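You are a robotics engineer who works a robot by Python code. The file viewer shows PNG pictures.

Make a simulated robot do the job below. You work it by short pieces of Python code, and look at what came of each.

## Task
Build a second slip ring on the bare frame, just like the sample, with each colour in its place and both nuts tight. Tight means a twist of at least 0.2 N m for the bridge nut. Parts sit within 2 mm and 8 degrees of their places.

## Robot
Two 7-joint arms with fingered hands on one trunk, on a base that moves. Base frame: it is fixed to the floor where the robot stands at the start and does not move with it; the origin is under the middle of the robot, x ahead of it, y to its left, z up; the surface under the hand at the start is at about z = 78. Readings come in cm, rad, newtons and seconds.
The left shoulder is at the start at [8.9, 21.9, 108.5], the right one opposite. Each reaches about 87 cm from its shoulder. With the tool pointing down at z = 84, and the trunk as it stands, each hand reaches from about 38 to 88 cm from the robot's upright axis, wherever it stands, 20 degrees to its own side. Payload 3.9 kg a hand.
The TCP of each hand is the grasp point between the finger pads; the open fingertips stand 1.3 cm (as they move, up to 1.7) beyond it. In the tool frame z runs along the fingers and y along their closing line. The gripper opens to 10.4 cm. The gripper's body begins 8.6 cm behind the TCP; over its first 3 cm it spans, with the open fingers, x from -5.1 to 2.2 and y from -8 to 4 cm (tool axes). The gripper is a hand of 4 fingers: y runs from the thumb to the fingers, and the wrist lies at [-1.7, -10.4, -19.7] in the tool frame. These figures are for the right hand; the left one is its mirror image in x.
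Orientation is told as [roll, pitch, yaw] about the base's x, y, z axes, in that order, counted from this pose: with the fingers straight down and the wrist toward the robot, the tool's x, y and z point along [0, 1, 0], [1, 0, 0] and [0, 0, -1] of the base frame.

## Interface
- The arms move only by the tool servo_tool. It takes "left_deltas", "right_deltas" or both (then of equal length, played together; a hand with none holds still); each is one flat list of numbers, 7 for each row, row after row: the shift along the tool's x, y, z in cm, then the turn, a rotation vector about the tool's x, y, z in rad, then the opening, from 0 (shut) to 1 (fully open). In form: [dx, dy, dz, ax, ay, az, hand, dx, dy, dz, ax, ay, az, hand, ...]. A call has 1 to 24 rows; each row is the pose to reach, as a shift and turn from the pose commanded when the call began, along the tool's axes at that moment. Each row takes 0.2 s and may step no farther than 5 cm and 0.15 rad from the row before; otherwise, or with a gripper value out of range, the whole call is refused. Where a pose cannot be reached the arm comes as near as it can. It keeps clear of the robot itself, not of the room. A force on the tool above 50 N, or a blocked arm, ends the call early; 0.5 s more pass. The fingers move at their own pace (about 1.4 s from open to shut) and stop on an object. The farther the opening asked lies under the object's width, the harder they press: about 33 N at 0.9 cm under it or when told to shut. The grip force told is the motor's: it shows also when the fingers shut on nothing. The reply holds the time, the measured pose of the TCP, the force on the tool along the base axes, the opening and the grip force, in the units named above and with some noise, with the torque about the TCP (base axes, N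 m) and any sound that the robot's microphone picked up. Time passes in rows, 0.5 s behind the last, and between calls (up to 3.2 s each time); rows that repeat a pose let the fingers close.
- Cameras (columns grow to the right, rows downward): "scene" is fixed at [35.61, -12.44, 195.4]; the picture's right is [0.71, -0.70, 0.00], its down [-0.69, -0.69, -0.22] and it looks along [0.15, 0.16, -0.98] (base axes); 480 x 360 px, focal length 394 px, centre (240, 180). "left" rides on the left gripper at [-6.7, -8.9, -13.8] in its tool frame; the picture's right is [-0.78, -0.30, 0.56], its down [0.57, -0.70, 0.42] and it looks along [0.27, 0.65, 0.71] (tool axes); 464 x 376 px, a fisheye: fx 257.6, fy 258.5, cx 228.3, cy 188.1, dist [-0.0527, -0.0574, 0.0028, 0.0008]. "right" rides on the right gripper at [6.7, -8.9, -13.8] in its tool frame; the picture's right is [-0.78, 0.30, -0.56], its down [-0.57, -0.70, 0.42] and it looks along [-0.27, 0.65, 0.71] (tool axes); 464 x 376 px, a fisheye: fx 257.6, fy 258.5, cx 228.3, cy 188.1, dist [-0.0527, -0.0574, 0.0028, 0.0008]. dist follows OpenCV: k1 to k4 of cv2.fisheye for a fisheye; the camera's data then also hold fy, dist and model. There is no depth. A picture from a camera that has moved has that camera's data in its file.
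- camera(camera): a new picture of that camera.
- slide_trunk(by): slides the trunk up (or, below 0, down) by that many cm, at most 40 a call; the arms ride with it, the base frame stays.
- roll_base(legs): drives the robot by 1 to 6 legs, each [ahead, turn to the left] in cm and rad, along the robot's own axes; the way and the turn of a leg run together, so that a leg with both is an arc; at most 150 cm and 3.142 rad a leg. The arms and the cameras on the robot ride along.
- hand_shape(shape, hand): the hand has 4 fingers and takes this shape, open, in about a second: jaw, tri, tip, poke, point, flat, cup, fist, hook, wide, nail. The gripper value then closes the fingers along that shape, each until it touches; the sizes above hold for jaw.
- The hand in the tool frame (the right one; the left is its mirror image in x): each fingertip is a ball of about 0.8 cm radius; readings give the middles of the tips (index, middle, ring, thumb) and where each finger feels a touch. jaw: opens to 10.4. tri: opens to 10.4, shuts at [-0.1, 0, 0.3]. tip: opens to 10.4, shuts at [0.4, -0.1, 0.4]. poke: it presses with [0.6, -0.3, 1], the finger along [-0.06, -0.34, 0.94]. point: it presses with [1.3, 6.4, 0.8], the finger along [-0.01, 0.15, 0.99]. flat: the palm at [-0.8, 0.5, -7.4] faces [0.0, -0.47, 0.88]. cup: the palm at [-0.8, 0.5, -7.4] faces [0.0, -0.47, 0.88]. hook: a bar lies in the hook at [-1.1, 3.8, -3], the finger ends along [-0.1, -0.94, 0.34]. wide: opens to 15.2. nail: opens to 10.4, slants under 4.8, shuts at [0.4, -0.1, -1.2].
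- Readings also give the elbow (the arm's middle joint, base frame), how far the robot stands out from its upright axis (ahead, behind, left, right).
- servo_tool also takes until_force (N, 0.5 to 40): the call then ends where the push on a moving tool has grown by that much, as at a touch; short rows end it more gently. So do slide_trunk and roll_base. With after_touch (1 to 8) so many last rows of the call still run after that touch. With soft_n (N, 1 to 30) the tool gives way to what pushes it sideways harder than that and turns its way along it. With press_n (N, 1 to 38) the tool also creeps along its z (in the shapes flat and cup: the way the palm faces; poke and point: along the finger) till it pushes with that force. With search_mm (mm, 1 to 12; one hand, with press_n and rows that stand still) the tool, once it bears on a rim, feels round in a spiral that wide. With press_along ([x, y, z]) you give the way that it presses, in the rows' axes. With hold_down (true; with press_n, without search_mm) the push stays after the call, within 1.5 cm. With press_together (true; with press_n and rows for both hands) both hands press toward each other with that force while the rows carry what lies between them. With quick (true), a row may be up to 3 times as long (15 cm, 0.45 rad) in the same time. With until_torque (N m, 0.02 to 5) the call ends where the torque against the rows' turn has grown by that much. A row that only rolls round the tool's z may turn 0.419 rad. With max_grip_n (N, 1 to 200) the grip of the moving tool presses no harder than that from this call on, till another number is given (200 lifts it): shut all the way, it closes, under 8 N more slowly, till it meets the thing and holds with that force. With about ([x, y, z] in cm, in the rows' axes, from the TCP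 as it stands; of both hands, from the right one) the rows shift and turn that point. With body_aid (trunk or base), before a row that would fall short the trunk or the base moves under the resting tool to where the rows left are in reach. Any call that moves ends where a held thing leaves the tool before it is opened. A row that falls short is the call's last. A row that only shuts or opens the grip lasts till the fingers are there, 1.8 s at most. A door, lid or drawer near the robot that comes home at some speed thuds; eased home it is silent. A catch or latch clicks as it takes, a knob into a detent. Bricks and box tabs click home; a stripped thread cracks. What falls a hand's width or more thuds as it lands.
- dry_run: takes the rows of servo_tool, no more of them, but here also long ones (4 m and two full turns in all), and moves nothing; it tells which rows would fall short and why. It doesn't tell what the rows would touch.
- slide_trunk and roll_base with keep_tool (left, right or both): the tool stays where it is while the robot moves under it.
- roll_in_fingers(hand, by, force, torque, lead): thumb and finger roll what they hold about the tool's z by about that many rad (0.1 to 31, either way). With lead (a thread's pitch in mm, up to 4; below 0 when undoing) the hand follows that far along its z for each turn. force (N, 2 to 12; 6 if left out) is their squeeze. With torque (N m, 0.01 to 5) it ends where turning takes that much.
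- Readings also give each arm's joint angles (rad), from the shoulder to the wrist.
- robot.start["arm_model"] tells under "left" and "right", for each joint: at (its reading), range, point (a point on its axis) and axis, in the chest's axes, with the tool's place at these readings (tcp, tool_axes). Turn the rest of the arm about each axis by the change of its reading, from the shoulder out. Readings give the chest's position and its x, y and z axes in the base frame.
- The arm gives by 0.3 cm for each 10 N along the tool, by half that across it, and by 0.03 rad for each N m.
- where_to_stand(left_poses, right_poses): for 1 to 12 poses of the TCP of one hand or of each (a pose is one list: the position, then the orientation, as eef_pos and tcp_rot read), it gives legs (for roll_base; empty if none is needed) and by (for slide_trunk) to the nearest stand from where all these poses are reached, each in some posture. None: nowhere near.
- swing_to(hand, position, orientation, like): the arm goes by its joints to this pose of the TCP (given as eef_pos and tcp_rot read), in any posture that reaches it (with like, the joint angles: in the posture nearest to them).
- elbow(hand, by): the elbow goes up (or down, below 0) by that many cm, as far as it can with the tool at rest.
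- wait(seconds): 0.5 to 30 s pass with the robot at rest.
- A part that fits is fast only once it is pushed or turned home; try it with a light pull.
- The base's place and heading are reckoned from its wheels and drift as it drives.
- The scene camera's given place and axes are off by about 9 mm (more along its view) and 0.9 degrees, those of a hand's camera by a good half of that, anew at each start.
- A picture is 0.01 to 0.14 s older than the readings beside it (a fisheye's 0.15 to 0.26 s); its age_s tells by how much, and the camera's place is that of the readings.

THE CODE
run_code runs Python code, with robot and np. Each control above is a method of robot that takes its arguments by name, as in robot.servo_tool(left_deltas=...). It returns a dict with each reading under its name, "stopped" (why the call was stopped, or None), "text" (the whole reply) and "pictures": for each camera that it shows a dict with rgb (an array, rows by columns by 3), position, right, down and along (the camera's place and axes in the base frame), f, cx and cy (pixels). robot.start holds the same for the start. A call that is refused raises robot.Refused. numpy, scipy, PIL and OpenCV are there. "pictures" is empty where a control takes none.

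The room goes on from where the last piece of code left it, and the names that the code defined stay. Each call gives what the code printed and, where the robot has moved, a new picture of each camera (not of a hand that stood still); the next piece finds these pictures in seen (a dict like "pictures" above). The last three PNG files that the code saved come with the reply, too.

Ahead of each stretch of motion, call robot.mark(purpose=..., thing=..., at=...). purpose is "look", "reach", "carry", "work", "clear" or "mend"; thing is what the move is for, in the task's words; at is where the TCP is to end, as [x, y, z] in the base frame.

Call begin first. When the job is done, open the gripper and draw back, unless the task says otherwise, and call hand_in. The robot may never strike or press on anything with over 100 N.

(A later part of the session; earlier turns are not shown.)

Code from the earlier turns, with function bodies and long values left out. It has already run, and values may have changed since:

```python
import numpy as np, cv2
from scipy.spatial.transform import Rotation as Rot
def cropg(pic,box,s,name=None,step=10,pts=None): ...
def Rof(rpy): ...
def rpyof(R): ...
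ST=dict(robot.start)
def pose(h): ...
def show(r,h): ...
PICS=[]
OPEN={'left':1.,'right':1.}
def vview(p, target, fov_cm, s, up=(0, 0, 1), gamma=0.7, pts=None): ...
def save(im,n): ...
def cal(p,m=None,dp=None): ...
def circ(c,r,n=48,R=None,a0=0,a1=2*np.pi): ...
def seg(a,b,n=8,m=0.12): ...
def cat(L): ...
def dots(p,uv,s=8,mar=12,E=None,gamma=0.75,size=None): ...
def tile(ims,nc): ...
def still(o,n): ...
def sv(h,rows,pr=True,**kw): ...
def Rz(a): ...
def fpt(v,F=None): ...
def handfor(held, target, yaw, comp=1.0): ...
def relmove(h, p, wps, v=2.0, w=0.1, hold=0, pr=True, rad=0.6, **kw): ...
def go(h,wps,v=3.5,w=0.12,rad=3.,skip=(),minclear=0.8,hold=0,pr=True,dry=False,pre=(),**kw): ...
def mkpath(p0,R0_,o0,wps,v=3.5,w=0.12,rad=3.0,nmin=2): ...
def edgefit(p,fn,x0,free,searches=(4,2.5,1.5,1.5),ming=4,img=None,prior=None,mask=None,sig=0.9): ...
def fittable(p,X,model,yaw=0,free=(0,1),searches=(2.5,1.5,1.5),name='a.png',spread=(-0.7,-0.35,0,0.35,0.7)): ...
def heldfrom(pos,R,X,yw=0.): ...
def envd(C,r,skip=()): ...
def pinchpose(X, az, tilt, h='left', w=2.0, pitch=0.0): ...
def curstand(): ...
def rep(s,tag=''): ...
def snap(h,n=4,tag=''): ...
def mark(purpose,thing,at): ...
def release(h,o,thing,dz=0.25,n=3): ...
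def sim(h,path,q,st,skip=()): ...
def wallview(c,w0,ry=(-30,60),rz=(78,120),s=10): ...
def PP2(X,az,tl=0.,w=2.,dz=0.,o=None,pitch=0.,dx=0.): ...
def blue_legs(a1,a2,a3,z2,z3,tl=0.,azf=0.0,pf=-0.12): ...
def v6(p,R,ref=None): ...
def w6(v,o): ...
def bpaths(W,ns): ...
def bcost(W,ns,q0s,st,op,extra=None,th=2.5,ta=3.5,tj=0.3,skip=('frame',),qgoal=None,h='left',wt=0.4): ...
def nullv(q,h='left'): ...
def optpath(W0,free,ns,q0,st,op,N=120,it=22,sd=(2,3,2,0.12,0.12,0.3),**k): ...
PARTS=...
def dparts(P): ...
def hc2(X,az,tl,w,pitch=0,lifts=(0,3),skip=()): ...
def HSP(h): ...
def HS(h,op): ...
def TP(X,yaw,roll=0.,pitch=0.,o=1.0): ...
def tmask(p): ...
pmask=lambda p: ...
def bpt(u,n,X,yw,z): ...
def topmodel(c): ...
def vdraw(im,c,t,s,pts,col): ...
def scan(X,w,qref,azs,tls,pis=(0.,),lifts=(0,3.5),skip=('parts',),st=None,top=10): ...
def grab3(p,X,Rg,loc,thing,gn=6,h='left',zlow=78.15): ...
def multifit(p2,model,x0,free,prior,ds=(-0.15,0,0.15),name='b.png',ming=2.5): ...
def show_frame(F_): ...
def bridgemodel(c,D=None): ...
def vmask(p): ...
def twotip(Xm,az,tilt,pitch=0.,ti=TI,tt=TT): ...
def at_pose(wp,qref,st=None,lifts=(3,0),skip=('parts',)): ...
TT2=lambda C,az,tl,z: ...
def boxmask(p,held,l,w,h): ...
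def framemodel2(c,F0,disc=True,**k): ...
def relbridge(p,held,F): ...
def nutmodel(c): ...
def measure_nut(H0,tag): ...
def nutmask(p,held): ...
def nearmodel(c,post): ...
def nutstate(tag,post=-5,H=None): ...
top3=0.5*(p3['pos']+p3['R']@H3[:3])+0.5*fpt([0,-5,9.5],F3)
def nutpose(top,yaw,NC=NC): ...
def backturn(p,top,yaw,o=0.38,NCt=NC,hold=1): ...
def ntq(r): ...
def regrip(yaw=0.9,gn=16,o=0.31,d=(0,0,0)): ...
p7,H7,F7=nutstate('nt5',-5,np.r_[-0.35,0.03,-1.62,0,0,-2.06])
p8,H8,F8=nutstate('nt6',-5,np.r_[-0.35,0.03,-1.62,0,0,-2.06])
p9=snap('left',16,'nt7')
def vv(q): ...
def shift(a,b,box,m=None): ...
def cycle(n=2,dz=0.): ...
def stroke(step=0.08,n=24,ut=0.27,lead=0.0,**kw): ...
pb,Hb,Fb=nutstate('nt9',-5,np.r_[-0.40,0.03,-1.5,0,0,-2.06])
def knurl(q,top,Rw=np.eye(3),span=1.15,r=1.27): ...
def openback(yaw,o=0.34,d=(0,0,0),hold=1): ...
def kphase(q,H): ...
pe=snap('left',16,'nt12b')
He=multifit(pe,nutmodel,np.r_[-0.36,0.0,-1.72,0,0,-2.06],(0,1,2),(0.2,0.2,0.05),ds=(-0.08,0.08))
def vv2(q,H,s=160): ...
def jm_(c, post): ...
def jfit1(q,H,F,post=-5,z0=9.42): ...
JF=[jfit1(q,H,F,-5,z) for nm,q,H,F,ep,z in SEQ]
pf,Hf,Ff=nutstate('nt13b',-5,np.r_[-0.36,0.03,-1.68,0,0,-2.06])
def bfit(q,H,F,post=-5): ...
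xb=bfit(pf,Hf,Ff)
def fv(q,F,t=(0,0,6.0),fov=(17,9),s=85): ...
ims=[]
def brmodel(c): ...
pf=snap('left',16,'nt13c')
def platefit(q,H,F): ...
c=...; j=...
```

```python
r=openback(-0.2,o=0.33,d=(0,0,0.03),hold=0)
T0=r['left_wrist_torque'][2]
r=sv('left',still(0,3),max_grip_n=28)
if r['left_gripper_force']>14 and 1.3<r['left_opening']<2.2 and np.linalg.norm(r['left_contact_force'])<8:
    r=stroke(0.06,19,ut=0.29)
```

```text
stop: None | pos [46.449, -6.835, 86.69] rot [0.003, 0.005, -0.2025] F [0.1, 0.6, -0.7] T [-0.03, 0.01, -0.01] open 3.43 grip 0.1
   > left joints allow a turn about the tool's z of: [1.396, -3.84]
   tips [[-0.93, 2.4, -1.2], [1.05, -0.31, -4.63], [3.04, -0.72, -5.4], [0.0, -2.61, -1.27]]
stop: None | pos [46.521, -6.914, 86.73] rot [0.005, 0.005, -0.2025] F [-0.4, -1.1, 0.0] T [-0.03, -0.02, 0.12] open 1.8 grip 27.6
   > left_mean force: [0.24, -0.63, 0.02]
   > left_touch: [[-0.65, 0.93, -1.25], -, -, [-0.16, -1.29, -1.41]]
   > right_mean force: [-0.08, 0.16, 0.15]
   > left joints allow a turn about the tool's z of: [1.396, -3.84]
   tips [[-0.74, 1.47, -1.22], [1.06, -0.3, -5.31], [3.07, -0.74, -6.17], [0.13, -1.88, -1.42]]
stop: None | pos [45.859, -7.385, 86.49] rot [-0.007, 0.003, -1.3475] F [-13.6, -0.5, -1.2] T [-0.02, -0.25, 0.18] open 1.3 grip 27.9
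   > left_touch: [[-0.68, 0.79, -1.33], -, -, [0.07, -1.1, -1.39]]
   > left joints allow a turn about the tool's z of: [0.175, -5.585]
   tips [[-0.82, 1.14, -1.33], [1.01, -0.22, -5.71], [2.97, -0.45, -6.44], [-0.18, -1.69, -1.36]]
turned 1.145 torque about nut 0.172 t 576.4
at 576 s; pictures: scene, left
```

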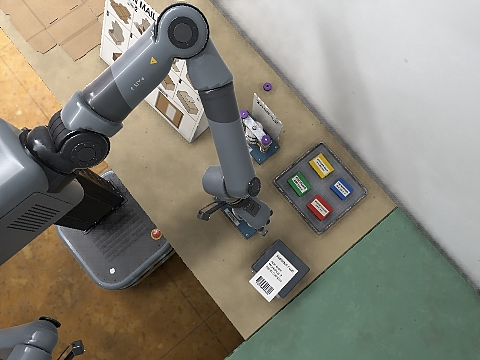

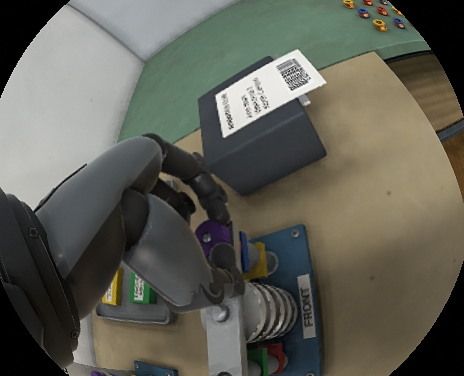

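```python
print(r['text'])
pg_=snap('left',8,'nt14')
ims=[cropg(q,(180,195,280,295),7,step=0) for q in (pf,pg_)]
save((255*(np.concatenate(ims,1)/255.)**0.6).astype(np.uint8),'c.png')
print(pg_['pos'],pf['pos'])
```

```text
time: 576.4
left_eef_pos: [45.37, -9.22, 86.49]
left_tcp_rot: [-0.007, 0.003, -1.365]
left_contact_force: [-13.6, -0.5, -1.2]
left_wrist_torque: [-0.02, -0.25, 0.18]
left_opening: 1.3
left_gripper_force: 27.9
left_shape: nail
left_fingertips: [[-0.82, 1.14, -1.33], [1.01, -0.22, -5.71], [2.97, -0.45, -6.44], [-0.18, -1.69, -1.36]]
left_touch: [[-0.68, 0.79, -1.33], -, -, [0.07, -1.1, -1.39]]
left_joint angles: [0.468, 1.991, -1.054, 2.175, -2.365, 0.518, -1.775]
left_elbow: [57.15, 21.79, 131.16]
right_eef_pos: [-9.2, -10.36, 97.15]
right_tcp_rot: [-0.001, -0.003, -1.921]
right_contact_force: [0.3, -0.2, 0.8]
right_wrist_torque: [0.0, 0.02, 0.01]
right_opening: 3.45
right_gripper_force: 0.0
right_shape: nail
right_fingertips: [[0.93, 2.4, -1.16], [-1.15, -0.28, -4.55], [-2.93, -0.74, -5.36], [0.09, -2.59, -1.27]]
right_joint angles: [0.25, 0.468, -0.621, 2.379, -0.026, -1.932, 1.019]
right_elbow: [-26.19, 19.97, 96.05]
left joints allow a turn about the tool's z of: [0.175, -5.585]
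trunk travel left (down, up): [-66.1, 27.9]
robot x, y, heading: [8.6, 34.27, -1.644]
stands out: [52.8, 23.5, 56.4, 41.0]
chest position: [8.06, 34.58, 120.92]
chest axes: [[-0.0771, -0.997, -0.0003], [0.997, -0.0771, 0.002], [-0.002, -0.0002, 1.0]]
[45.95968246 -7.31294582 86.64726539] [46.7018751  -7.34360686 86.47840461]
at 576 s; pictures: c.png
```

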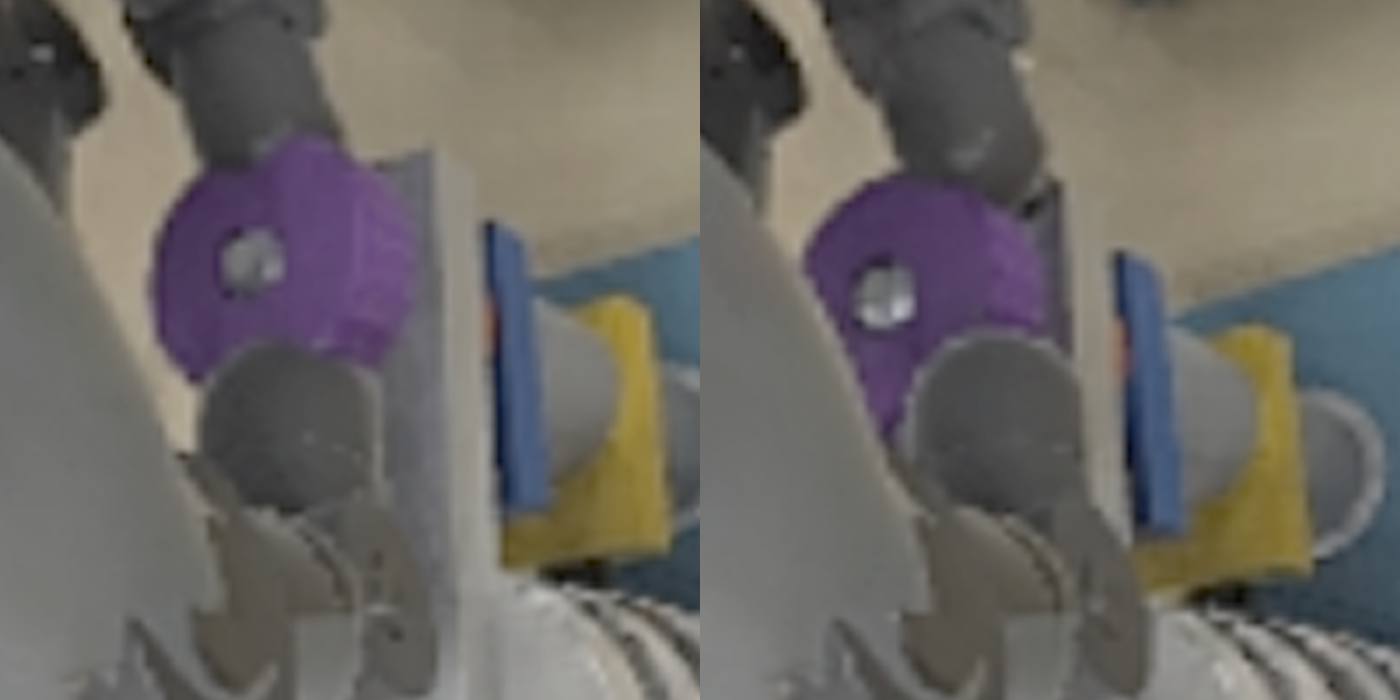

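```python
mark('mend','nut',nutpose(top3-[0,0,0.1],-0.2)[0])
ST['left_tcp_rot'][2]=-1.3425
r=openback(-0.25,o=0.35,d=(0,0,0.0),hold=1)
ph,Hh,Fh=nutstate('nt15',-5,np.r_[-0.36,0.02,-1.62,0,0,-2.06])
```

```text
stop: None | pos [46.499, -6.824, 86.62] rot [0.002, 0.007, -0.2525] F [-0.7, -1.0, 0.7] T [0.03, 0.01, 0.02] open 3.79 grip 0.1
   > left joints allow a turn about the tool's z of: [1.222, -4.538]
   tips [[-1.07, 2.5, -1.25], [1.08, -0.24, -4.46], [3.03, -0.7, -5.4], [0.0, -2.72, -1.24]]
held [-0.349  0.022 -1.648  0.    -0.053 -2.06 ] rms 0.39 inl 0.81
frame [46.787 -2.134 78.791 -0.081  0.03  -0.029] 72 | nut top [ 0.05 -5.03  9.38] axis [0.015 0.047 0.999]
at 580 s; pictures: scene, left, b.png, a.png
```

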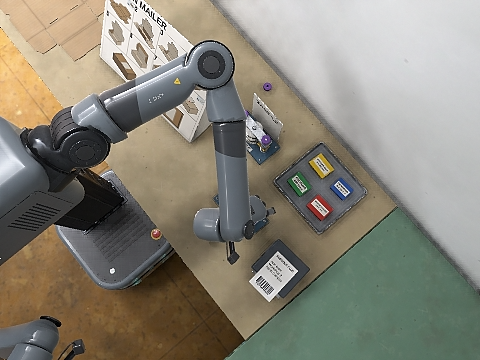

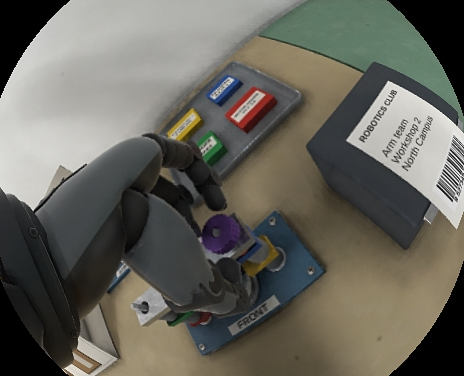

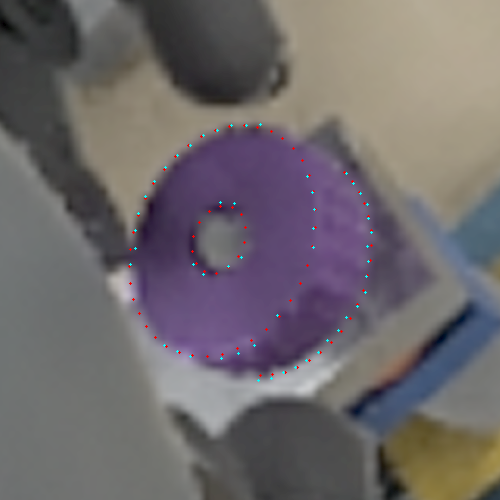

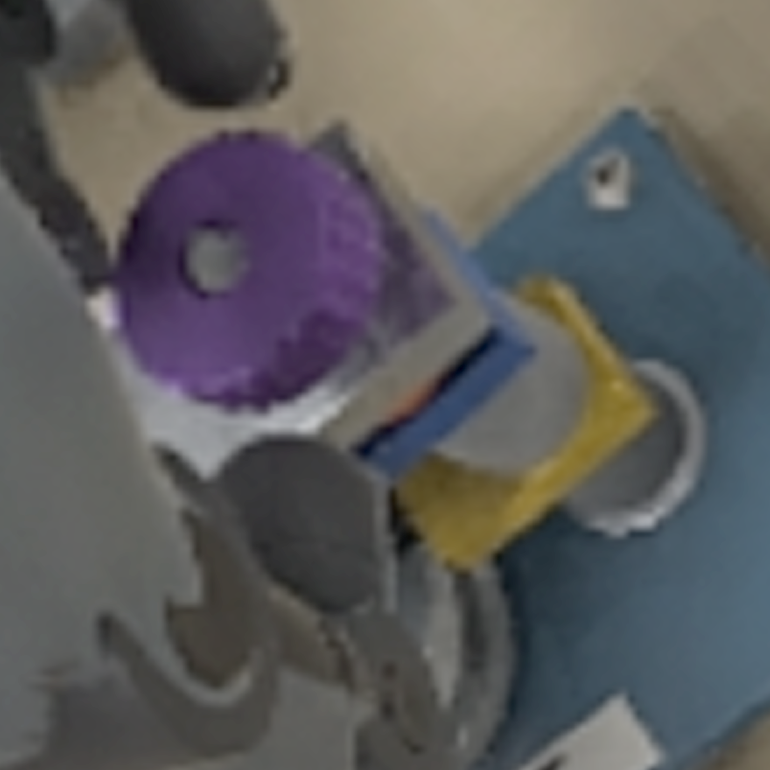

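```python
mark('work','nut',pose('left')[0])
r=sv('left',[0.02,0,0.08,0,0,0,0]*4,max_grip_n=40)
T1=ntq(r); print('closed torque',T1)
if r['left_gripper_force']>20 and np.linalg.norm(r['left_contact_force'])<8:
    r=stroke(0.06,7,ut=float(np.clip(0.28-T1,0.1,0.3)))
```

```text
stop: None | pos [46.429, -6.815, 86.44] rot [0.004, 0.004, -0.2535] F [-1.5, -1.8, 0.6] T [0.0, -0.04, 0.11] open 1.42 grip 32.9
   > left_mean force: [-0.58, -1.12, 0.16]
   > left_touch: [[-0.87, 1.07, -1.38], -, -, [0.2, -1.3, -1.42]]
   > right_mean force: [-0.19, -0.3, 0.34]
   > left joints allow a turn about the tool's z of: [1.222, -4.538]
   tips [[-0.78, 1.28, -1.32], [1.08, -0.33, -5.59], [3.03, -0.61, -6.32], [0.02, -1.59, -1.47]]
closed torque 0.11148688918004857
stop: stopped in row 4 (left hand): the torque grew by the amount asked; the commanded pose is now the measured one | pos [46.669, -6.791, 86.53] rot [0.001, 0.002, -0.4345] F [0.2, 0.3, 1.0] T [0.01, -0.02, 0.2] open 1.38 grip 33.1
   > left_touch: [[-0.81, 1.08, -1.3], -, -, [-0.23, -1.4, -1.43]]
   > left joints allow a turn about the tool's z of: [1.047, -4.712]
   > stopped in row 4 (left hand): the torque grew by the amount asked; the commanded pose is now the measured one
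   tips [[-0.88, 1.29, -1.31], [1.06, -0.16, -5.68], [3.03, -0.45, -6.53], [-0.08, -1.72, -1.38]]
turned 0.181 torque about nut 0.2 t 583.8
at 584 s; pictures: scene, left
```

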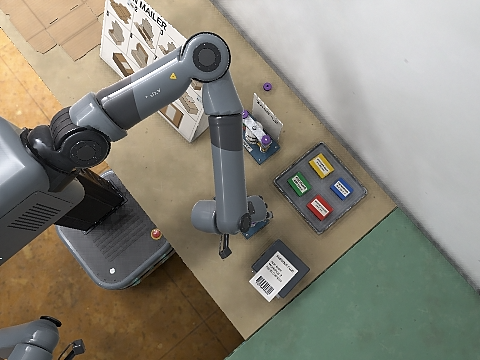

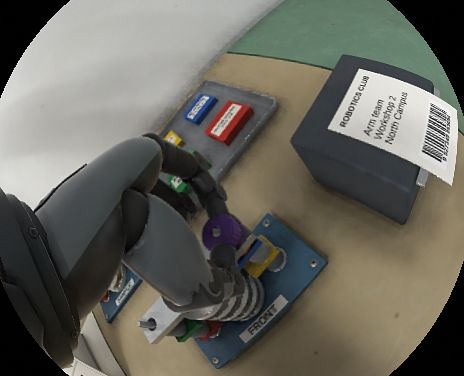

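```python
r=stroke(0.06,4,ut=0.13)
```

```text
stop: None | pos [46.485, -7.145, 86.62] rot [0.002, -0.002, -0.6725] F [-4.6, -2.8, 0.6] T [0.03, -0.1, 0.21] open 1.33 grip 33.1
   > left_touch: [[-0.65, 0.97, -1.33], -, -, [-0.14, -1.35, -1.42]]
   > left joints allow a turn about the tool's z of: [0.873, -5.061]
   tips [[-0.83, 1.24, -1.27], [1.06, -0.16, -5.68], [3.03, -0.45, -6.53], [-0.23, -1.71, -1.38]]
turned 0.238 torque about nut 0.211 t 584.8
at 585 s; pictures: scene, left
```

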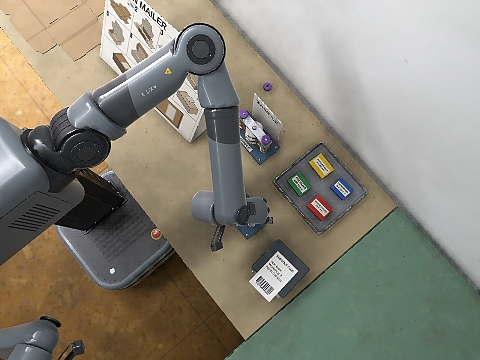

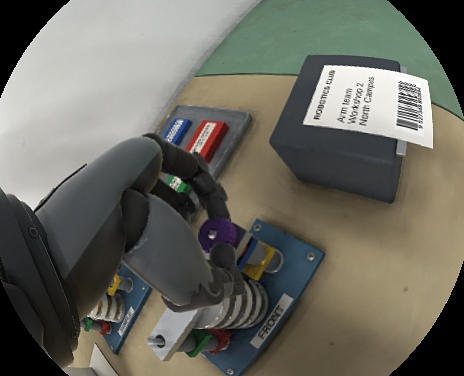

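```python
pi_,Hi,Fi=nutstate('nt16',-5,np.r_[-0.15,0.02,-1.7,0,0,-2.06])
ph['tips']=ph['tips']
ims=[]
for nm,q,H,F in (('pe',pe,He,JF[-1]['x'][:4]),('ph',ph,Hh,Fh),('pi',pi_,Hi,Fi)):
    F=platefit(q,H,np.r_[F[:3],-0.08]); c=cal(q); m=nutmask(q,H)
    for y0 in (0,-0.035):
        x,j=edgefit(c,brmodel(c),np.r_[F,0.05,-0.02,8.03,y0,0,1.28,0.7],[4,5,6,7,8],searches=(2,1.5,1.2,1.2),mask=m,prior=(.3,.3,0.05,.1,.1),ming=2.0)
        print(nm,F.round(2),x[4:].round(3),j['ok'].sum(),round(j['rms'],2),'sd',j['sd'].round(3))
    ims.append(vview(c,fpt([0,5,7.9],F),(5,5),100,gamma=0.6,pts=np.r_[fpt(circ([0,5,8.03],0.625,24)[0],F),fpt([[0,5,9.4],[0,5,8.03],[-1.28,6.4,8.03],[1.28,6.4,8.03]],F)]))
save(tile(ims,3),'c.png')
```

```text
held [-0.122  0.086 -1.692  0.035 -0.009 -2.06 ] rms 0.41 inl 0.84
frame [46.759 -2.065 78.86  -0.08   0.028 -0.043] 57 | nut top [ 0.12 -5.24  9.36] axis [ 0.027 -0.015  1.   ]
pe [46.69 -2.18 78.9  -0.08] [ 0.036  0.009  8.033 -0.011  0.004  1.28   0.7  ] 69 0.25 sd [0.036 0.027 0.049 0.007 0.01 ]
pe [46.69 -2.18 78.9  -0.08] [ 0.036  0.01   8.034 -0.011  0.004  1.28   0.7  ] 69 0.25 sd [0.036 0.027 0.049 0.007 0.01 ]
ph [46.8  -2.15 78.78 -0.08] [ 0.006 -0.071  8.031 -0.024 -0.034  1.28   0.7  ] 24 0.4 sd [0.164 0.089 0.05  0.026 0.044]
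ph [46.8  -2.15 78.78 -0.08] [ 0.014 -0.075  8.031 -0.026 -0.036  1.28   0.7  ] 25 0.43 sd [0.164 0.089 0.05  0.026 0.044]
pi [46.75 -2.06 78.86 -0.08] [ 0.033 -0.121  8.034 -0.012  0.004  1.28   0.7  ] 64 0.39 sd [0.037 0.029 0.049 0.008 0.011]
pi [46.75 -2.06 78.86 -0.08] [ 0.031 -0.121  8.035 -0.012  0.004  1.28   0.7  ] 64 0.39 sd [0.037 0.029 0.049 0.008 0.011]
at 585 s; pictures: b.png, a.png, c.png
```

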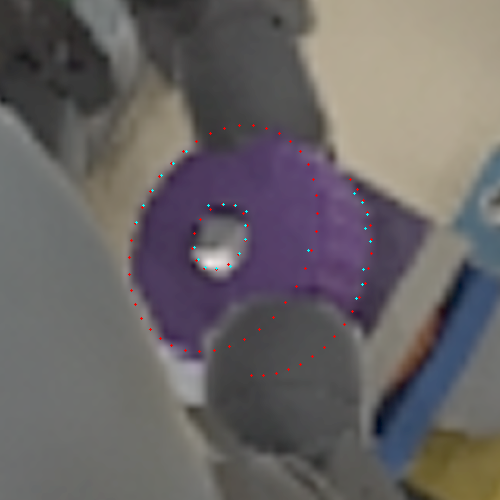

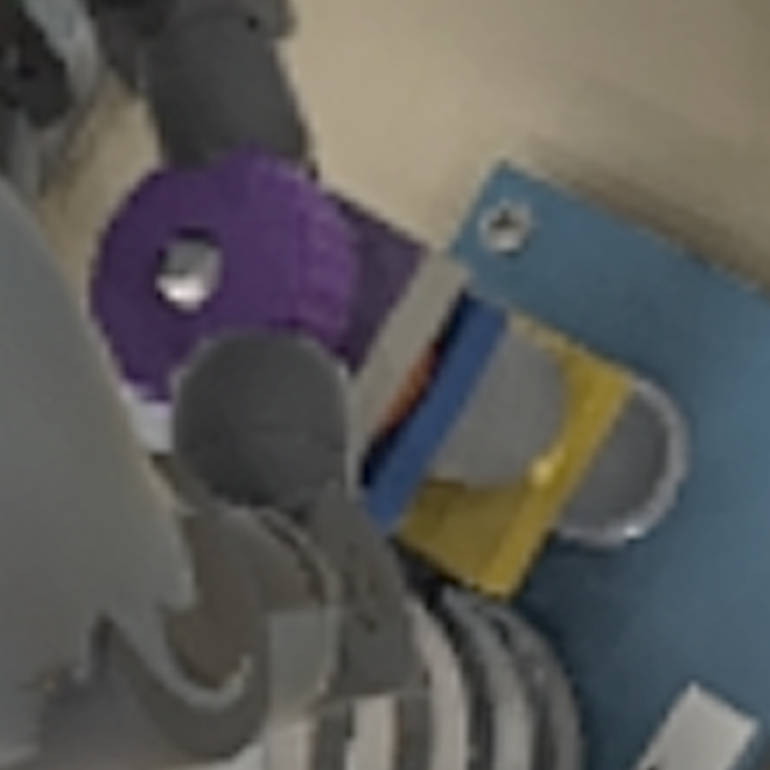

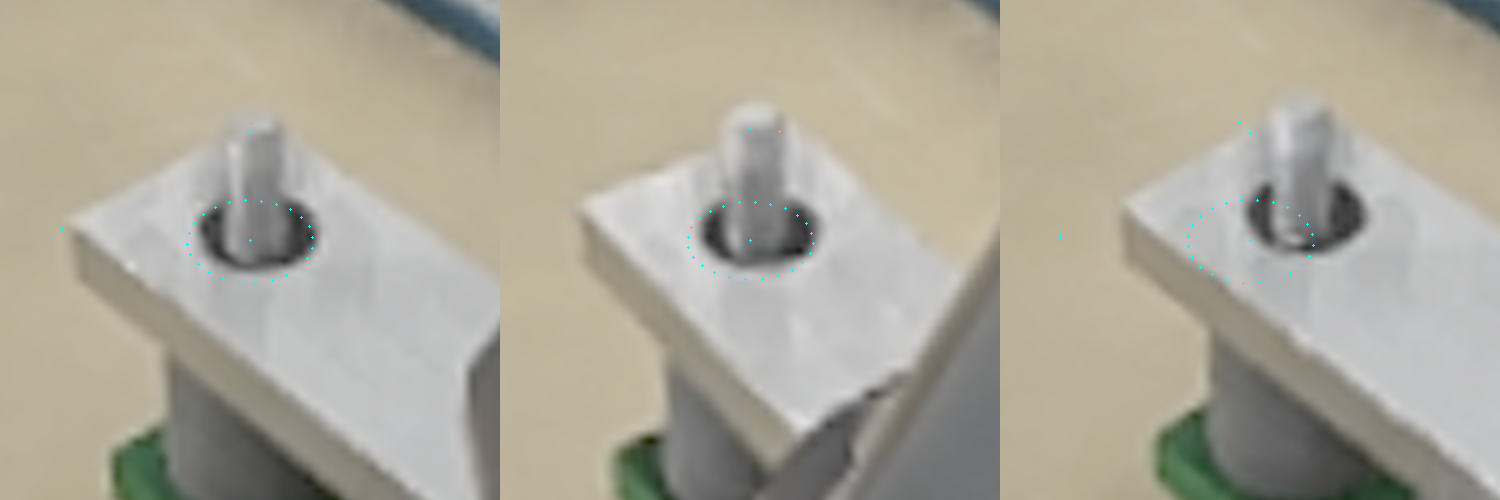

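```python
N1=[80.43,20.07,79.07]
qh=np.array([0.15,1.9,-1.4,1.3,-1.3,0.9,-0.9])
out=scan(N1,3.5,qh,(0.6,0.7,0.8,0.9,1.0),(0.1,0.15,0.2,0.25,0.3),(0,0.08,0.15),top=16)
print([o[:9] for o in sorted(out,key=lambda x:-x[0]) if o[2]==0.1 and o[3]==0][:2])
```

```text
2.3 az 0.80 tl 0.10 pi 0.15 hand wall 1.9 arm sign 2.3 jm 0.62 [ 0.1   1.84 -1.45  1.19 -1.08  0.84 -1.27]
2.2 az 0.70 tl 0.15 pi 0.15 hand wall 2.1 arm sign 2.2 jm 0.63 [ 0.11  1.83 -1.44  1.18 -1.12  0.85 -1.35]
2.0 az 0.60 tl 0.20 pi 0.15 hand wall 1.7 arm sign 2.0 jm 0.63 [ 0.12  1.83 -1.43  1.17 -1.17  0.87 -1.43]
2.0 az 0.70 tl 0.25 pi 0.08 hand wall 2.0 arm sign 2.0 jm 0.69 [ 0.15  1.77 -1.41  1.1  -1.25  1.02 -1.33]
1.9 az 0.60 tl 0.25 pi 0.15 hand wall 1.7 arm wall 1.9 jm 0.66 [ 0.13  1.8  -1.42  1.12 -1.18  0.94 -1.46]
1.9 az 0.80 tl 0.15 pi 0.15 hand wall 1.4 arm wall 1.9 jm 0.65 [ 0.11  1.82 -1.44  1.14 -1.07  0.91 -1.31]
1.8 az 0.90 tl 0.10 pi 0.08 hand wall 1.4 arm sign 1.8 jm 0.65 [ 0.13  1.81 -1.43  1.16 -1.17  0.94 -1.12]
1.8 az 0.80 tl 0.20 pi 0.08 hand wall 1.6 arm wall 1.8 jm 0.68 [ 0.14  1.78 -1.41  1.1  -1.2   1.01 -1.26]
1.8 az 0.70 tl 0.20 pi 0.15 hand wall 2.1 arm wall 1.8 jm 0.65 [ 0.12  1.81 -1.43  1.13 -1.12  0.92 -1.39]
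1.7 az 0.70 tl 0.10 pi 0.15 hand wall 2.2 arm sign 1.7 jm 0.60 [ 0.1   1.86 -1.46  1.22 -1.12  0.79 -1.31]
1.7 az 0.80 tl 0.15 pi 0.08 hand wall 2.1 arm sign 1.7 jm 0.65 [ 0.13  1.81 -1.42  1.15 -1.21  0.95 -1.21]
1.6 az 0.60 tl 0.15 pi 0.15 hand wall 1.8 arm sign 1.6 jm 0.61 [ 0.11  1.85 -1.45  1.21 -1.17  0.8  -1.39]
1.6 az 0.90 tl 0.20 pi 0.00 hand wall 1.1 arm wall 1.8 jm 0.72 [ 0.17  1.74 -1.4   1.06 -1.27  1.12 -1.14]
1.5 az 0.60 tl 0.30 pi 0.08 hand wall 1.6 arm sign 1.5 jm 0.69 [ 0.16  1.77 -1.4   1.11 -1.31  1.02 -1.4 ]
1.5 az 0.80 tl 0.25 pi 0.00 hand wall 2.0 arm sign 1.5 jm 0.72 [ 0.18  1.74 -1.39  1.07 -1.32  1.12 -1.21]
1.5 az 0.70 tl 0.20 pi 0.08 hand wall 2.1 arm sign 1.5 jm 0.66 [ 0.14  1.8  -1.41  1.15 -1.25  0.95 -1.29]
[(np.float64(1.4124050040193414), 1.0, 0.1, 0, 'wall', np.float64(0.9124050040193414), 'sign', np.float64(1.5095678329638482), np.float64(0.6957714918897651)), (np.float64(0.6026848910605476), 0.9, 0.1, 0, 'wall', np.float64(2.0826166732590816), 'sign', np.float64(0.6026848910605476), np.float64(0.670907495778881))]
at 585 s; pictures: none, as the robot has not moved
```

```python
out=scan(N1,3.5,qh,(0.7,0.75,0.8,0.85),(0.12,0.15,0.18,0.21,0.24),(0.08,0.1),top=6)
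b=sorted(out,key=lambda x:-x[0])[0]; AZ,TL,PI=b[1:4]
pgN,RgN=pinchpose(N1,AZ,TL,'left',2.3,PI); print(pgN,rpyof(RgN))
tp=np.array([[-0.88,1.6,-1.2],[0.0,-2.0,-1.3]]); print((tp@RgN.T+pgN).round(2))
p0,R0=pose('left'); q0=np.array(ST['left_joint angles']); st=curstand()
s=sim('left',[(p0+[0.25,0.1,z],R0,0.36) for z in (0,1,2,3,4)],q0,st,('frame',)); rep(s,'up')
hov=v6(pgN+[0,0,3.5],RgN)
W0=np.array([v6(p0+[0.25,0.1,4],R0),[60,-1,93,0,0,-0.1],[74,4,93,*(0.5*hov[3:5]),0.6],[78.8,11,89.6,*hov[3:]],hov])
Wn=optpath(W0,[1,2,3],[5,5,4,5],s['q'],st,3.6,th=2.5,ta=3.0,it=26)
```

```text
2.1 az 0.80 tl 0.18 pi 0.08 hand wall 1.8 arm sign 2.1 jm 0.67 [ 0.14  1.79 -1.42  1.12 -1.2   0.99 -1.24]
2.0 az 0.85 tl 0.12 pi 0.10 hand wall 1.6 arm sign 2.0 jm 0.65 [ 0.12  1.81 -1.43  1.16 -1.15  0.93 -1.19]
2.0 az 0.80 tl 0.15 pi 0.10 hand wall 1.9 arm sign 2.0 jm 0.65 [ 0.13  1.81 -1.43  1.15 -1.17  0.94 -1.24]
2.0 az 0.75 tl 0.18 pi 0.10 hand wall 2.2 arm sign 2.0 jm 0.66 [ 0.13  1.8  -1.42  1.14 -1.19  0.95 -1.28]
2.0 az 0.85 tl 0.15 pi 0.08 hand wall 1.5 arm sign 2.1 jm 0.67 [ 0.13  1.8  -1.42  1.13 -1.18  0.98 -1.19]
2.0 az 0.75 tl 0.21 pi 0.08 hand wall 2.1 arm sign 2.0 jm 0.68 [ 0.14  1.79 -1.41  1.12 -1.22  1.   -1.28]
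[79.92395464 20.53370208 77.90657036] [0.19265708 0.04042552 1.01674805]
[[81.72 21.35 78.85]
 [79.11 18.75 79.26]]
up           n 5 err 0.00 jm 0.27(j4) step 0.03 hand {'posts': 1.4} arm {} self 23 [ 0.55  1.92 -0.93  2.24 -2.23  1.15 -1.29] [ 57.  23. 130.]
cost 9.8
[[46.74 -7.04 90.62  0.   -0.   -0.67]
 [62.01 -3.08 92.98  0.08 -0.   -0.1 ]
 [74.84  3.11 91.71  0.08  0.01  0.42]
 [77.35  7.57 88.78  0.11  0.04  0.6 ]
 [79.92 20.53 81.41  0.19  0.04  1.02]]
at 585 s; pictures: none, as the robot has not moved
```

```python
out=scan(N1,3.5,qh,(0.75,0.8,0.85),(0.18,0.21,0.24),(0.04,),top=4)
b=sorted(out,key=lambda x:-x[0])[0]; AZ,TL,PI=b[1:4]
pgN,RgN=pinchpose(N1,AZ,TL,'left',2.3,PI); print(pgN,rpyof(RgN)); print((tp@RgN.T+pgN).round(2))
hov=v6(pgN+[0,0,3.5],RgN); W0=Wn.copy(); W0[-1]=hov
Wn=optpath(W0,[1,2,3],[5,5,4,5],s['q'],st,3.6,th=2.5,ta=3.0,it=22,sd=(1,1.5,1,0.06,0.06,0.15))
path=mkpath(Wn[0,:3],Rof(Wn[0,3:]),0.35,[w6(v,0.345) for v in Wn[1:]],3.2,0.11,3.)
s2=sim('left',path,s['q'],st,('frame',)); rep(s2,'route')
s3=sim('left',[(pgN+[0,0,z],RgN,0.345) for z in (3,2,1,0)],s2['q'],st,('parts',)); rep(s3,'down')
```

```text
1.8 az 0.85 tl 0.18 pi 0.04 hand wall 1.6 arm sign 1.8 jm 0.69 [ 0.15  1.77 -1.41  1.1  -1.24  1.04 -1.17]
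1.7 az 0.80 tl 0.21 pi 0.04 hand wall 1.9 arm sign 1.7 jm 0.69 [ 0.16  1.77 -1.4   1.1  -1.26  1.05 -1.22]
1.7 az 0.80 tl 0.24 pi 0.04 hand wall 1.6 arm wall 1.7 jm 0.71 [ 0.16  1.75 -1.4   1.07 -1.26  1.08 -1.25]
1.7 az 0.85 tl 0.21 pi 0.04 hand wall 1.3 arm wall 1.7 jm 0.71 [ 0.16  1.75 -1.4   1.07 -1.24  1.07 -1.2 ]
[79.93490253 20.54589578 77.90678387] [0.1843336  0.00196163 1.05940952]
[[81.67 21.41 78.92]
 [79.17 18.69 79.19]]
cost 10.5
[[46.74 -7.04 90.62  0.   -0.   -0.67]
 [62.31 -3.56 92.03  0.08  0.01 -0.1 ]
 [74.48  2.44 91.55  0.1   0.01  0.38]
 [77.27  7.39 88.47  0.12  0.02  0.59]
 [79.93 20.55 81.41  0.18  0.    1.06]]
route        n19 err 0.00 jm 0.29(j4) step 0.09 hand {'sign': 2.3, 'wall': 1.1, 'parts': 2.5} arm {'sign': 4.2, 'wall': 1.9} self 23 [ 0.21  1.86 -1.45  1.17 -1.21  1.08 -1.17] [ 58.  24. 127.]
down         n 4 err 0.00 jm 0.72(j2) step 0.03 hand {'wall': 1.1} arm {'sign': 2.1, 'wall': 1.8} self 25 [ 0.2   1.76 -1.46  1.08 -1.22  1.06 -1.16] [ 59.  24. 124.]
at 585 s; pictures: none, as the robot has not moved
```

```python
res=[]
for az in (0.68,0.72,0.76,0.8):
    for tl in (0.15,0.18,0.21,0.24):
        pg,Rg=pinchpose(N1,az,tl,'left',2.3,0.04); s3=sim('left',[(pg+[0,0,z],Rg,0.335) for z in (3.5,3.5,3.5,2,0)],s2['q'],st,('parts',))
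        res.append((min(min(s3['hand'].values())+0.2,min(s3['arm'].values())),az,tl,round(s3['hand']['wall'],1),round(s3['arm']['sign'],1),round(s3['arm']['wall'],1)))
for x in sorted(res)[::-1][:6]: print(np.round(x,2))
AZ,TL=sorted(res)[-1][1:3]; pgN,RgN=pinchpose(N1,AZ,TL,'left',2.3,0.04); Wn[-1]=v6(pgN+[0,0,3.5],RgN)
path=mkpath(Wn[0,:3],Rof(Wn[0,3:]),0.35,[w6(v,0.335) for v in Wn[1:]],3.2,0.11,3.)
s2=sim('left',path,s['q'],st,('frame',)); rep(s2,'route'); print(Wn[-1])
```

```text
[1.81 0.76 0.24 1.7  1.9  1.8 ]
[1.68 0.8  0.21 1.5  2.   1.8 ]
[1.62 0.8  0.18 1.7  1.6  2.2 ]
[1.59 0.76 0.21 2.   1.6  2.2 ]
[1.53 0.72 0.24 2.3  1.5  2.1 ]
[1.42 0.8  0.24 1.2  2.3  1.5 ]
route        n19 err 0.00 jm 0.29(j4) step 0.09 hand {'sign': 2.3, 'wall': 1.7, 'parts': 2.4} arm {'sign': 3.9, 'wall': 1.8} self 23 [ 0.21  1.85 -1.44  1.16 -1.25  1.1  -1.25] [ 58.  24. 126.]
[79.93247659 20.63813164 81.45001475  0.24302455 -0.01050753  0.96915866]
at 585 s; pictures: none, as the robot has not moved
```

```python
mark('clear','nut',Wn[0,:3])
r=sv('left',[0,0,0,0,0,0,0.35],pr=False); show(r,'left')
mark('reach','nut',Wn[-1,:3])
p0,R0=pose('left')
r=go('left',[(p0+[0,0,4.2],R0,0.35)]+[w6(v,0.335) for v in Wn[1:]],v=3.2,w=0.11,rad=3.,skip=('frame','posts'),minclear=0.8,pre=(0.7,1.9),hold=1,until_force=None) if False else None
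path=[(p0+[0,0,z],R0,0.35) for z in (0.7,1.9)]+mkpath(p0+[0,0,1.9],R0,0.35,[(p0+[0.5,0,4.2],R0,0.35)]+[w6(v,0.335) for v in Wn[1:]],3.2,0.11,3.)
s2=sim('left',path,ST['left_joint angles'],curstand(),('frame',)); rep(s2,'all')
print([ (round(float(envd(HS('left',3.6)[0]@R.T+p,HS('left',3.6)[1],())['frame']),1)) for p,R,o in path[:8]])
```

```text
stop: None | pos [46.524, -7.094, 86.6] rot [0.003, 0.0, -0.6735] F [-0.1, -0.6, -0.1] T [0.05, 0.01, 0.05] open 3.75 grip 0.1
   > left_mean force: [-0.97, -1.01, -0.16]
   > right_mean force: [-0.14, -0.01, 0.11]
   > left joints allow a turn about the tool's z of: [0.873, -5.061]
all          n22 err 0.00 jm 0.28(j4) step 0.09 hand {'sign': 2.3, 'wall': 1.7, 'posts': 1.5, 'parts': 2.4} arm {'sign': 3.9, 'wall': 1.8} self 23 [ 0.21  1.85 -1.43  1.16 -1.26  1.11 -1.25] [ 58.  24. 126.]
[0.7, 1.2, 2.2, 3.0, 3.8, 4.9, 6.7, 8.9]
at 587 s; pictures: scene, left
```

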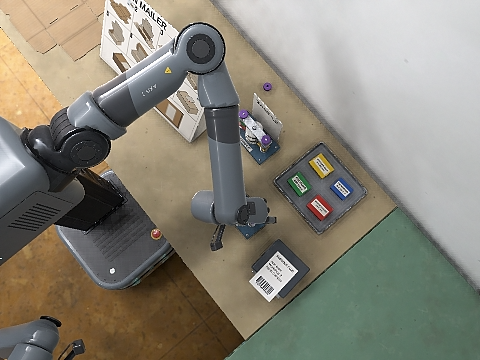

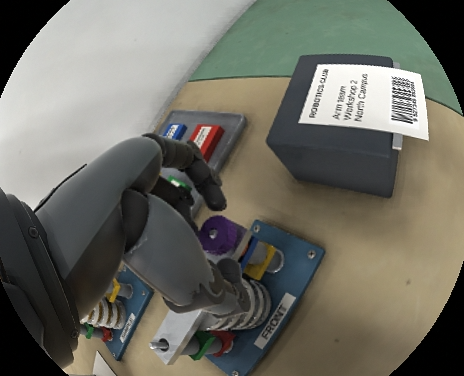

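```python
pj=snap('left',4,'N2 released')
r=go('left',[(p0+[0.5,0,4.2],R0,0.35)]+[w6(v,0.335) for v in Wn[1:]],v=3.2,w=0.11,rad=3.,skip=('frame',),minclear=0.8,pre=(0.7,1.9),hold=2)
pN=snap('left',6,'N1 hover')
```

```text
plan         n24 err 0.00 jm 0.28(j4) step 0.09 hand {'sign': 2.3, 'wall': 1.7, 'posts': 1.5, 'parts': 2.4} arm {'sign': 3.9, 'wall': 1.8} self 23 [ 0.21  1.85 -1.43  1.16 -1.26  1.11 -1.25] [ 58.  24. 126.]
stop: None | pos [80.123, 20.698, 81.45] rot [0.245, -0.007, 0.9655] F [0.8, 0.6, -0.8] T [-0.02, -0.03, -0.04] open 3.7 grip 0.1
   > left_mean force: [-0.18, 0.26, 0.19]
   > right_mean force: [-0.24, 0.12, -0.04]
   > left joints allow a turn about the tool's z of: [0.873, -0.873]
at 593 s; pictures: scene, left
```

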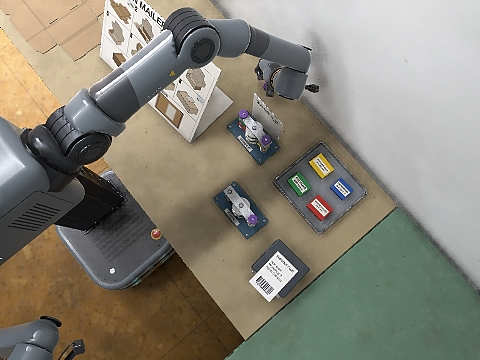

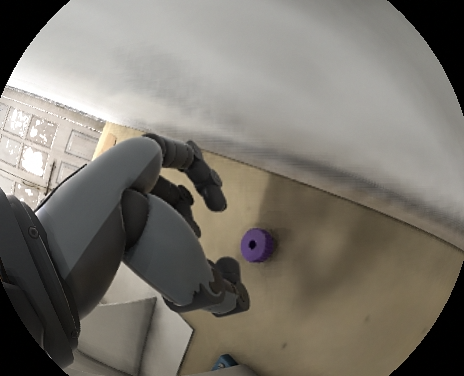

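```python
XN,_=fittable(pN,[80.43,20.07,79.40],nutmodel)
print(pN['pos'],pN['read'],pN['tips'][[0,3]])
save(vview(cal(pN),XN-[0,0,0.6],(5,5),120,gamma=0.6),'b.png')
```

```text
part [80.35 19.79 79.4 ] yaw 0.000 rms 0.49 inl 0.89 tool [-1.13 -0.45  1.72]
[80.03866186 20.53101326 81.34431234] [80.123 20.698 81.45 ] [[-0.99  2.46 -1.24]
 [ 0.04 -2.68 -1.2 ]]
at 593 s; pictures: a.png, b.png
```

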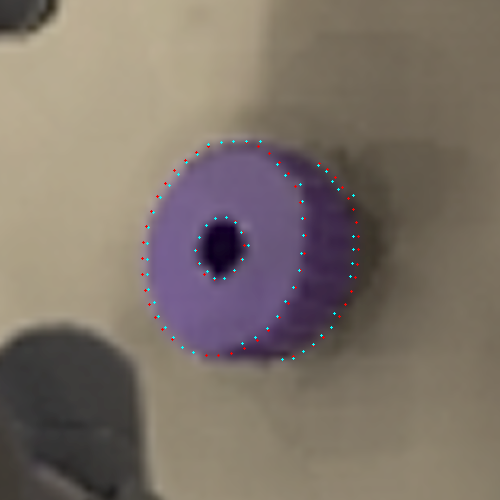

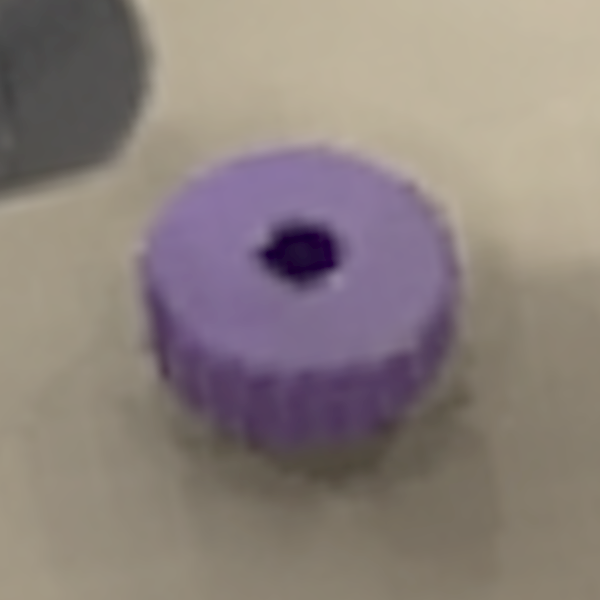

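```python
loc=np.array([-0.40,-0.05,-1.27]); Rg=pN['R']; X=np.array([XN[0],XN[1],79.04]); pg=X-Rg@loc
print(pg.round(2),(pN['tips'][[0,3]]@Rg.T+pg).round(2),(tp@Rg.T+pg).round(2))
s3=sim('left',[(pg+[0,0,z]+(pN['read']-pN['pos'])*0.5,Rg,0.35) for z in (2,1,0)],ST['left_joint angles'],curstand(),('parts',)); rep(s3,'down')
assert (pN['tips'][[0,3]]@Rg.T+pg)[:,2].min()>78.8
mark('reach','nut',pg)
r=relmove('left',pN,[(pg+[0,0,1.6],Rg,OPEN['left']),(pg,Rg,OPEN['left'])],v=0.9,rad=0.3,until_force=4)
if not r['stopped']:
    r=sv('left',still(0,4),max_grip_n=6)
pH=snap('left',4,'N1 gripped'); HN0=heldfrom(pg,Rg,XN); print(HN0)
HN=multifit(pH,nutmodel,HN0,(0,1,2,3,4),(0.2,0.2,0.12,0.06,0.06),ds=(-0.1,0.1))
```

```text
[79.81 20.24 77.91] [[82.24 21.54 78.89]
 [78.49 17.88 79.05]] [[81.66 20.89 78.87]
 [78.93 18.41 79.15]]
down         n 3 err 0.00 jm 0.76(j2) step 0.04 hand {'wall': 1.8} arm {'sign': 1.9, 'wall': 1.8} self 25 [ 0.16  1.74 -1.36  1.07 -1.29  1.1  -1.23] [ 59.  24. 123.]
stop: None | pos [80.019, 20.337, 77.98] rot [0.245, -0.007, 0.9655] F [0.0, 0.4, -1.1] T [-0.02, -0.01, 0.0] open 3.7 grip 0.0
   > left joints allow a turn about the tool's z of: [0.873, -0.698]
   tips [[-0.99, 2.46, -1.24], [1.07, -0.42, -4.62], [3.0, -0.69, -5.43], [0.04, -2.68, -1.2]]
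stop: None | pos [80.019, 20.347, 77.99] rot [0.245, -0.007, 0.9655] F [-0.4, -0.4, 0.4] T [0.01, -0.01, 0.01] open 1.97 grip 5.4
   > left_mean force: [-0.02, 0.02, 0.17]
   > left_touch: [[-0.64, 1.16, -1.1], -, -, [-0.11, -1.33, -1.26]]
   > right_mean force: [-0.02, -0.09, -0.01]
   > left joints allow a turn about the tool's z of: [0.873, -0.698]
   tips [[-0.93, 1.52, -1.13], [1.08, -0.31, -5.48], [3.02, -0.6, -6.23], [-0.07, -2.03, -1.29]]
[-0.3122631  -0.04617669 -1.61912407  0.01072857 -0.24619792 -2.53691882]
held [-0.278 -0.117 -1.62   0.053 -0.245 -2.537] rms 0.42 inl 0.84
at 597 s; pictures: scene, left, b.png
```

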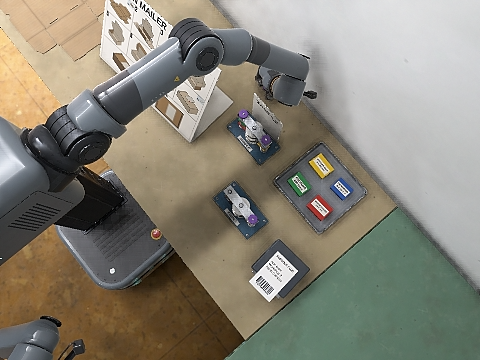

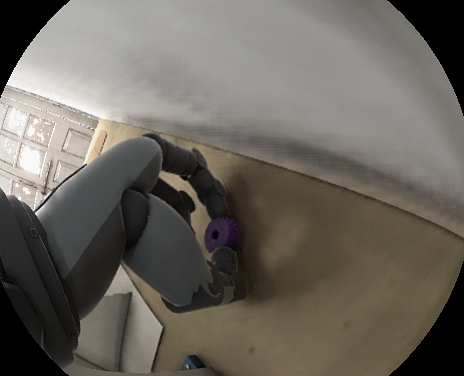

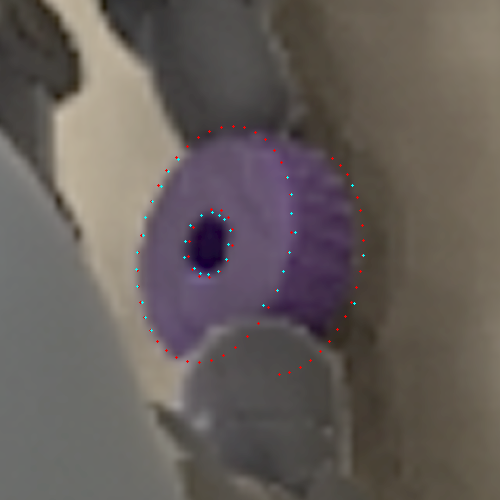

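```python
PARTS.pop('N1',None)
FRn=np.array([46.75,-2.12,78.86,-0.08]); topL=fpt([0,5,9.45],FRn); print(topL)
HN[3]=0.03
qs0=np.array([0.6,1.5,-1.0,2.0,-2.1,1.6,-0.8]); st=curstand()
# route back
q0=np.array(ST['left_joint angles']); p0,R0=pose('left')
s=sim('left',[(p0+[0,0,z],R0,0.) for z in (0.6,1.7,3.5)],q0,st,()); rep(s,'up')
for yaw in (1.2,0.8,0.4,0.0):
    ph_,Rh_=handfor(HN,fpt([0,5,11.85],FRn),yaw)
    W=[Wn[3],Wn[2],np.r_[60,2,93.5,0.2,0,0.5*yaw+0.2],v6(ph_+[0,0,1.5],Rh_),v6(ph_,Rh_)]
    s2=sim('left',mkpath(p0+[0,0,3.5],R0,0,[w6(v,0) for v in W],3.2,0.11,3.),s['q'],st,('frame',)); rep(s2,'yaw %.1f'%yaw)
    pd2,_=handfor(HN,fpt([0,5,9.75],FRn),yaw); s3=sim('left',[(pd2,Rh_,0)],s2['q'],st,('frame',))
    for y1 in (-1.0,-1.4,-1.8):
        pth=[]
        for a in np.linspace(yaw,y1,16): pth.append((*handfor(HN,fpt([0,5,9.75],FRn),a),0))
        s4=sim('left',pth,s3['q'],st,('frame','posts')); rep(s4,'  tilted->%.1f'%y1)
```

```text
[47.14957347  2.86400853 88.31      ]
up           n 3 err 0.00 jm 0.72(j2) step 0.05 hand {'wall': 1.6} arm {'sign': 2.3, 'wall': 1.7} self 25 [ 0.15  1.85 -1.35  1.15 -1.26  1.12 -1.25] [ 59.  24. 126.]
yaw 1.2      n18 err 0.00 jm 0.22(j6) step 0.15 hand {'sign': 1.3, 'wall': 2.5, 'posts': 1.8} arm {'sign': 4.3, 'wall': 2.4} self 24 [ 0.48  1.69 -0.95  1.8  -1.37  1.76 -0.16] [ 58.  20. 124.]
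  tilted->-1.0 n16 err 0.00 jm 0.02(j4) step 0.25 hand {} arm {} self 16 [ 0.23  2.06 -0.85  2.49 -2.54  1.11 -1.33] [ 56.  24. 133.]
  tilted->-1.4 n16 err 0.84 jm 0.02(j4) step 0.50 hand {} arm {} self 16 [-0.44  2.4  -0.31  2.49 -2.84  0.76 -1.08] [ 50.  19. 139.]
  tilted->-1.8 n16 err 0.84 jm 0.02(j4) step 1.66 hand {} arm {} self 16 [ 1.11  2.33 -1.9   2.44 -2.77  0.33 -2.14] [ 55.  34. 134.]
yaw 0.8      n18 err 0.00 jm 0.17(j6) step 0.12 hand {'sign': 1.7, 'wall': 2.5, 'posts': 1.8} arm {'sign': 4.3, 'wall': 2.4} self 24 [ 0.5   1.67 -0.92  1.9  -1.6   1.83 -0.38] [ 58.  19. 123.]
  tilted->-1.0 n16 err 0.00 jm 0.02(j4) step 0.21 hand {} arm {} self 16 [ 0.23  2.06 -0.85  2.49 -2.54  1.11 -1.33] [ 56.  24. 133.]
  tilted->-1.4 n16 err 0.84 jm 0.02(j2) step 0.52 hand {} arm {} self 16 [-0.44  2.4  -0.31  2.49 -2.84  0.76 -1.08] [ 50.  19. 139.]
  tilted->-1.8 n16 err 1.07 jm 0.02(j4) step 1.44 hand {} arm {} self 16 [ 1.07  2.32 -1.86  2.45 -2.8   0.33 -2.09] [ 55.  33. 134.]
yaw 0.4      n18 err 0.00 jm 0.17(j6) step 0.09 hand {'sign': 1.9, 'wall': 2.5, 'posts': 1.8} arm {'sign': 4.3, 'wall': 2.4} self 23 [ 0.5   1.69 -0.9   2.05 -1.82  1.83 -0.63] [ 58.  19. 124.]
  tilted->-1.0 n16 err 0.00 jm 0.02(j4) step 0.17 hand {} arm {} self 16 [ 0.23  2.06 -0.85  2.49 -2.54  1.11 -1.33] [ 56.  24. 133.]
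  tilted->-1.4 n16 err 0.84 jm 0.02(j4) step 0.37 hand {} arm {} self 16 [-0.44  2.4  -0.31  2.49 -2.84  0.76 -1.08] [ 50.  19. 139.]
  tilted->-1.8 n16 err 1.24 jm 0.02(j4) step 1.15 hand {} arm {} self 16 [ 1.02  2.31 -1.81  2.46 -2.83  0.34 -2.04] [ 55.  33. 134.]
yaw 0.0      n18 err 0.00 jm 0.26(j6) step 0.10 hand {'sign': 2.0, 'wall': 2.5, 'posts': 1.8} arm {'sign': 4.3, 'wall': 2.4} self 21 [ 0.46  1.75 -0.87  2.21 -2.02  1.74 -0.87] [ 58.  21. 125.]
  tilted->-1.0 n16 err 0.00 jm 0.02(j4) step 0.12 hand {} arm {} self 16 [ 0.23  2.06 -0.85  2.49 -2.54  1.11 -1.33] [ 56.  24. 133.]
  tilted->-1.4 n16 err 0.84 jm 0.02(j4) step 0.27 hand {} arm {} self 16 [-0.44  2.4  -0.31  2.49 -2.84  0.76 -1.08] [ 50.  19. 139.]
  tilted->-1.8 n16 err 1.02 jm 0.02(j4) step 1.63 hand {} arm {} self 16 [ 1.16  2.34 -1.95  2.43 -2.73  0.32 -2.21] [ 55.  34. 133.]
at 597 s; pictures: none, as the robot has not moved
```

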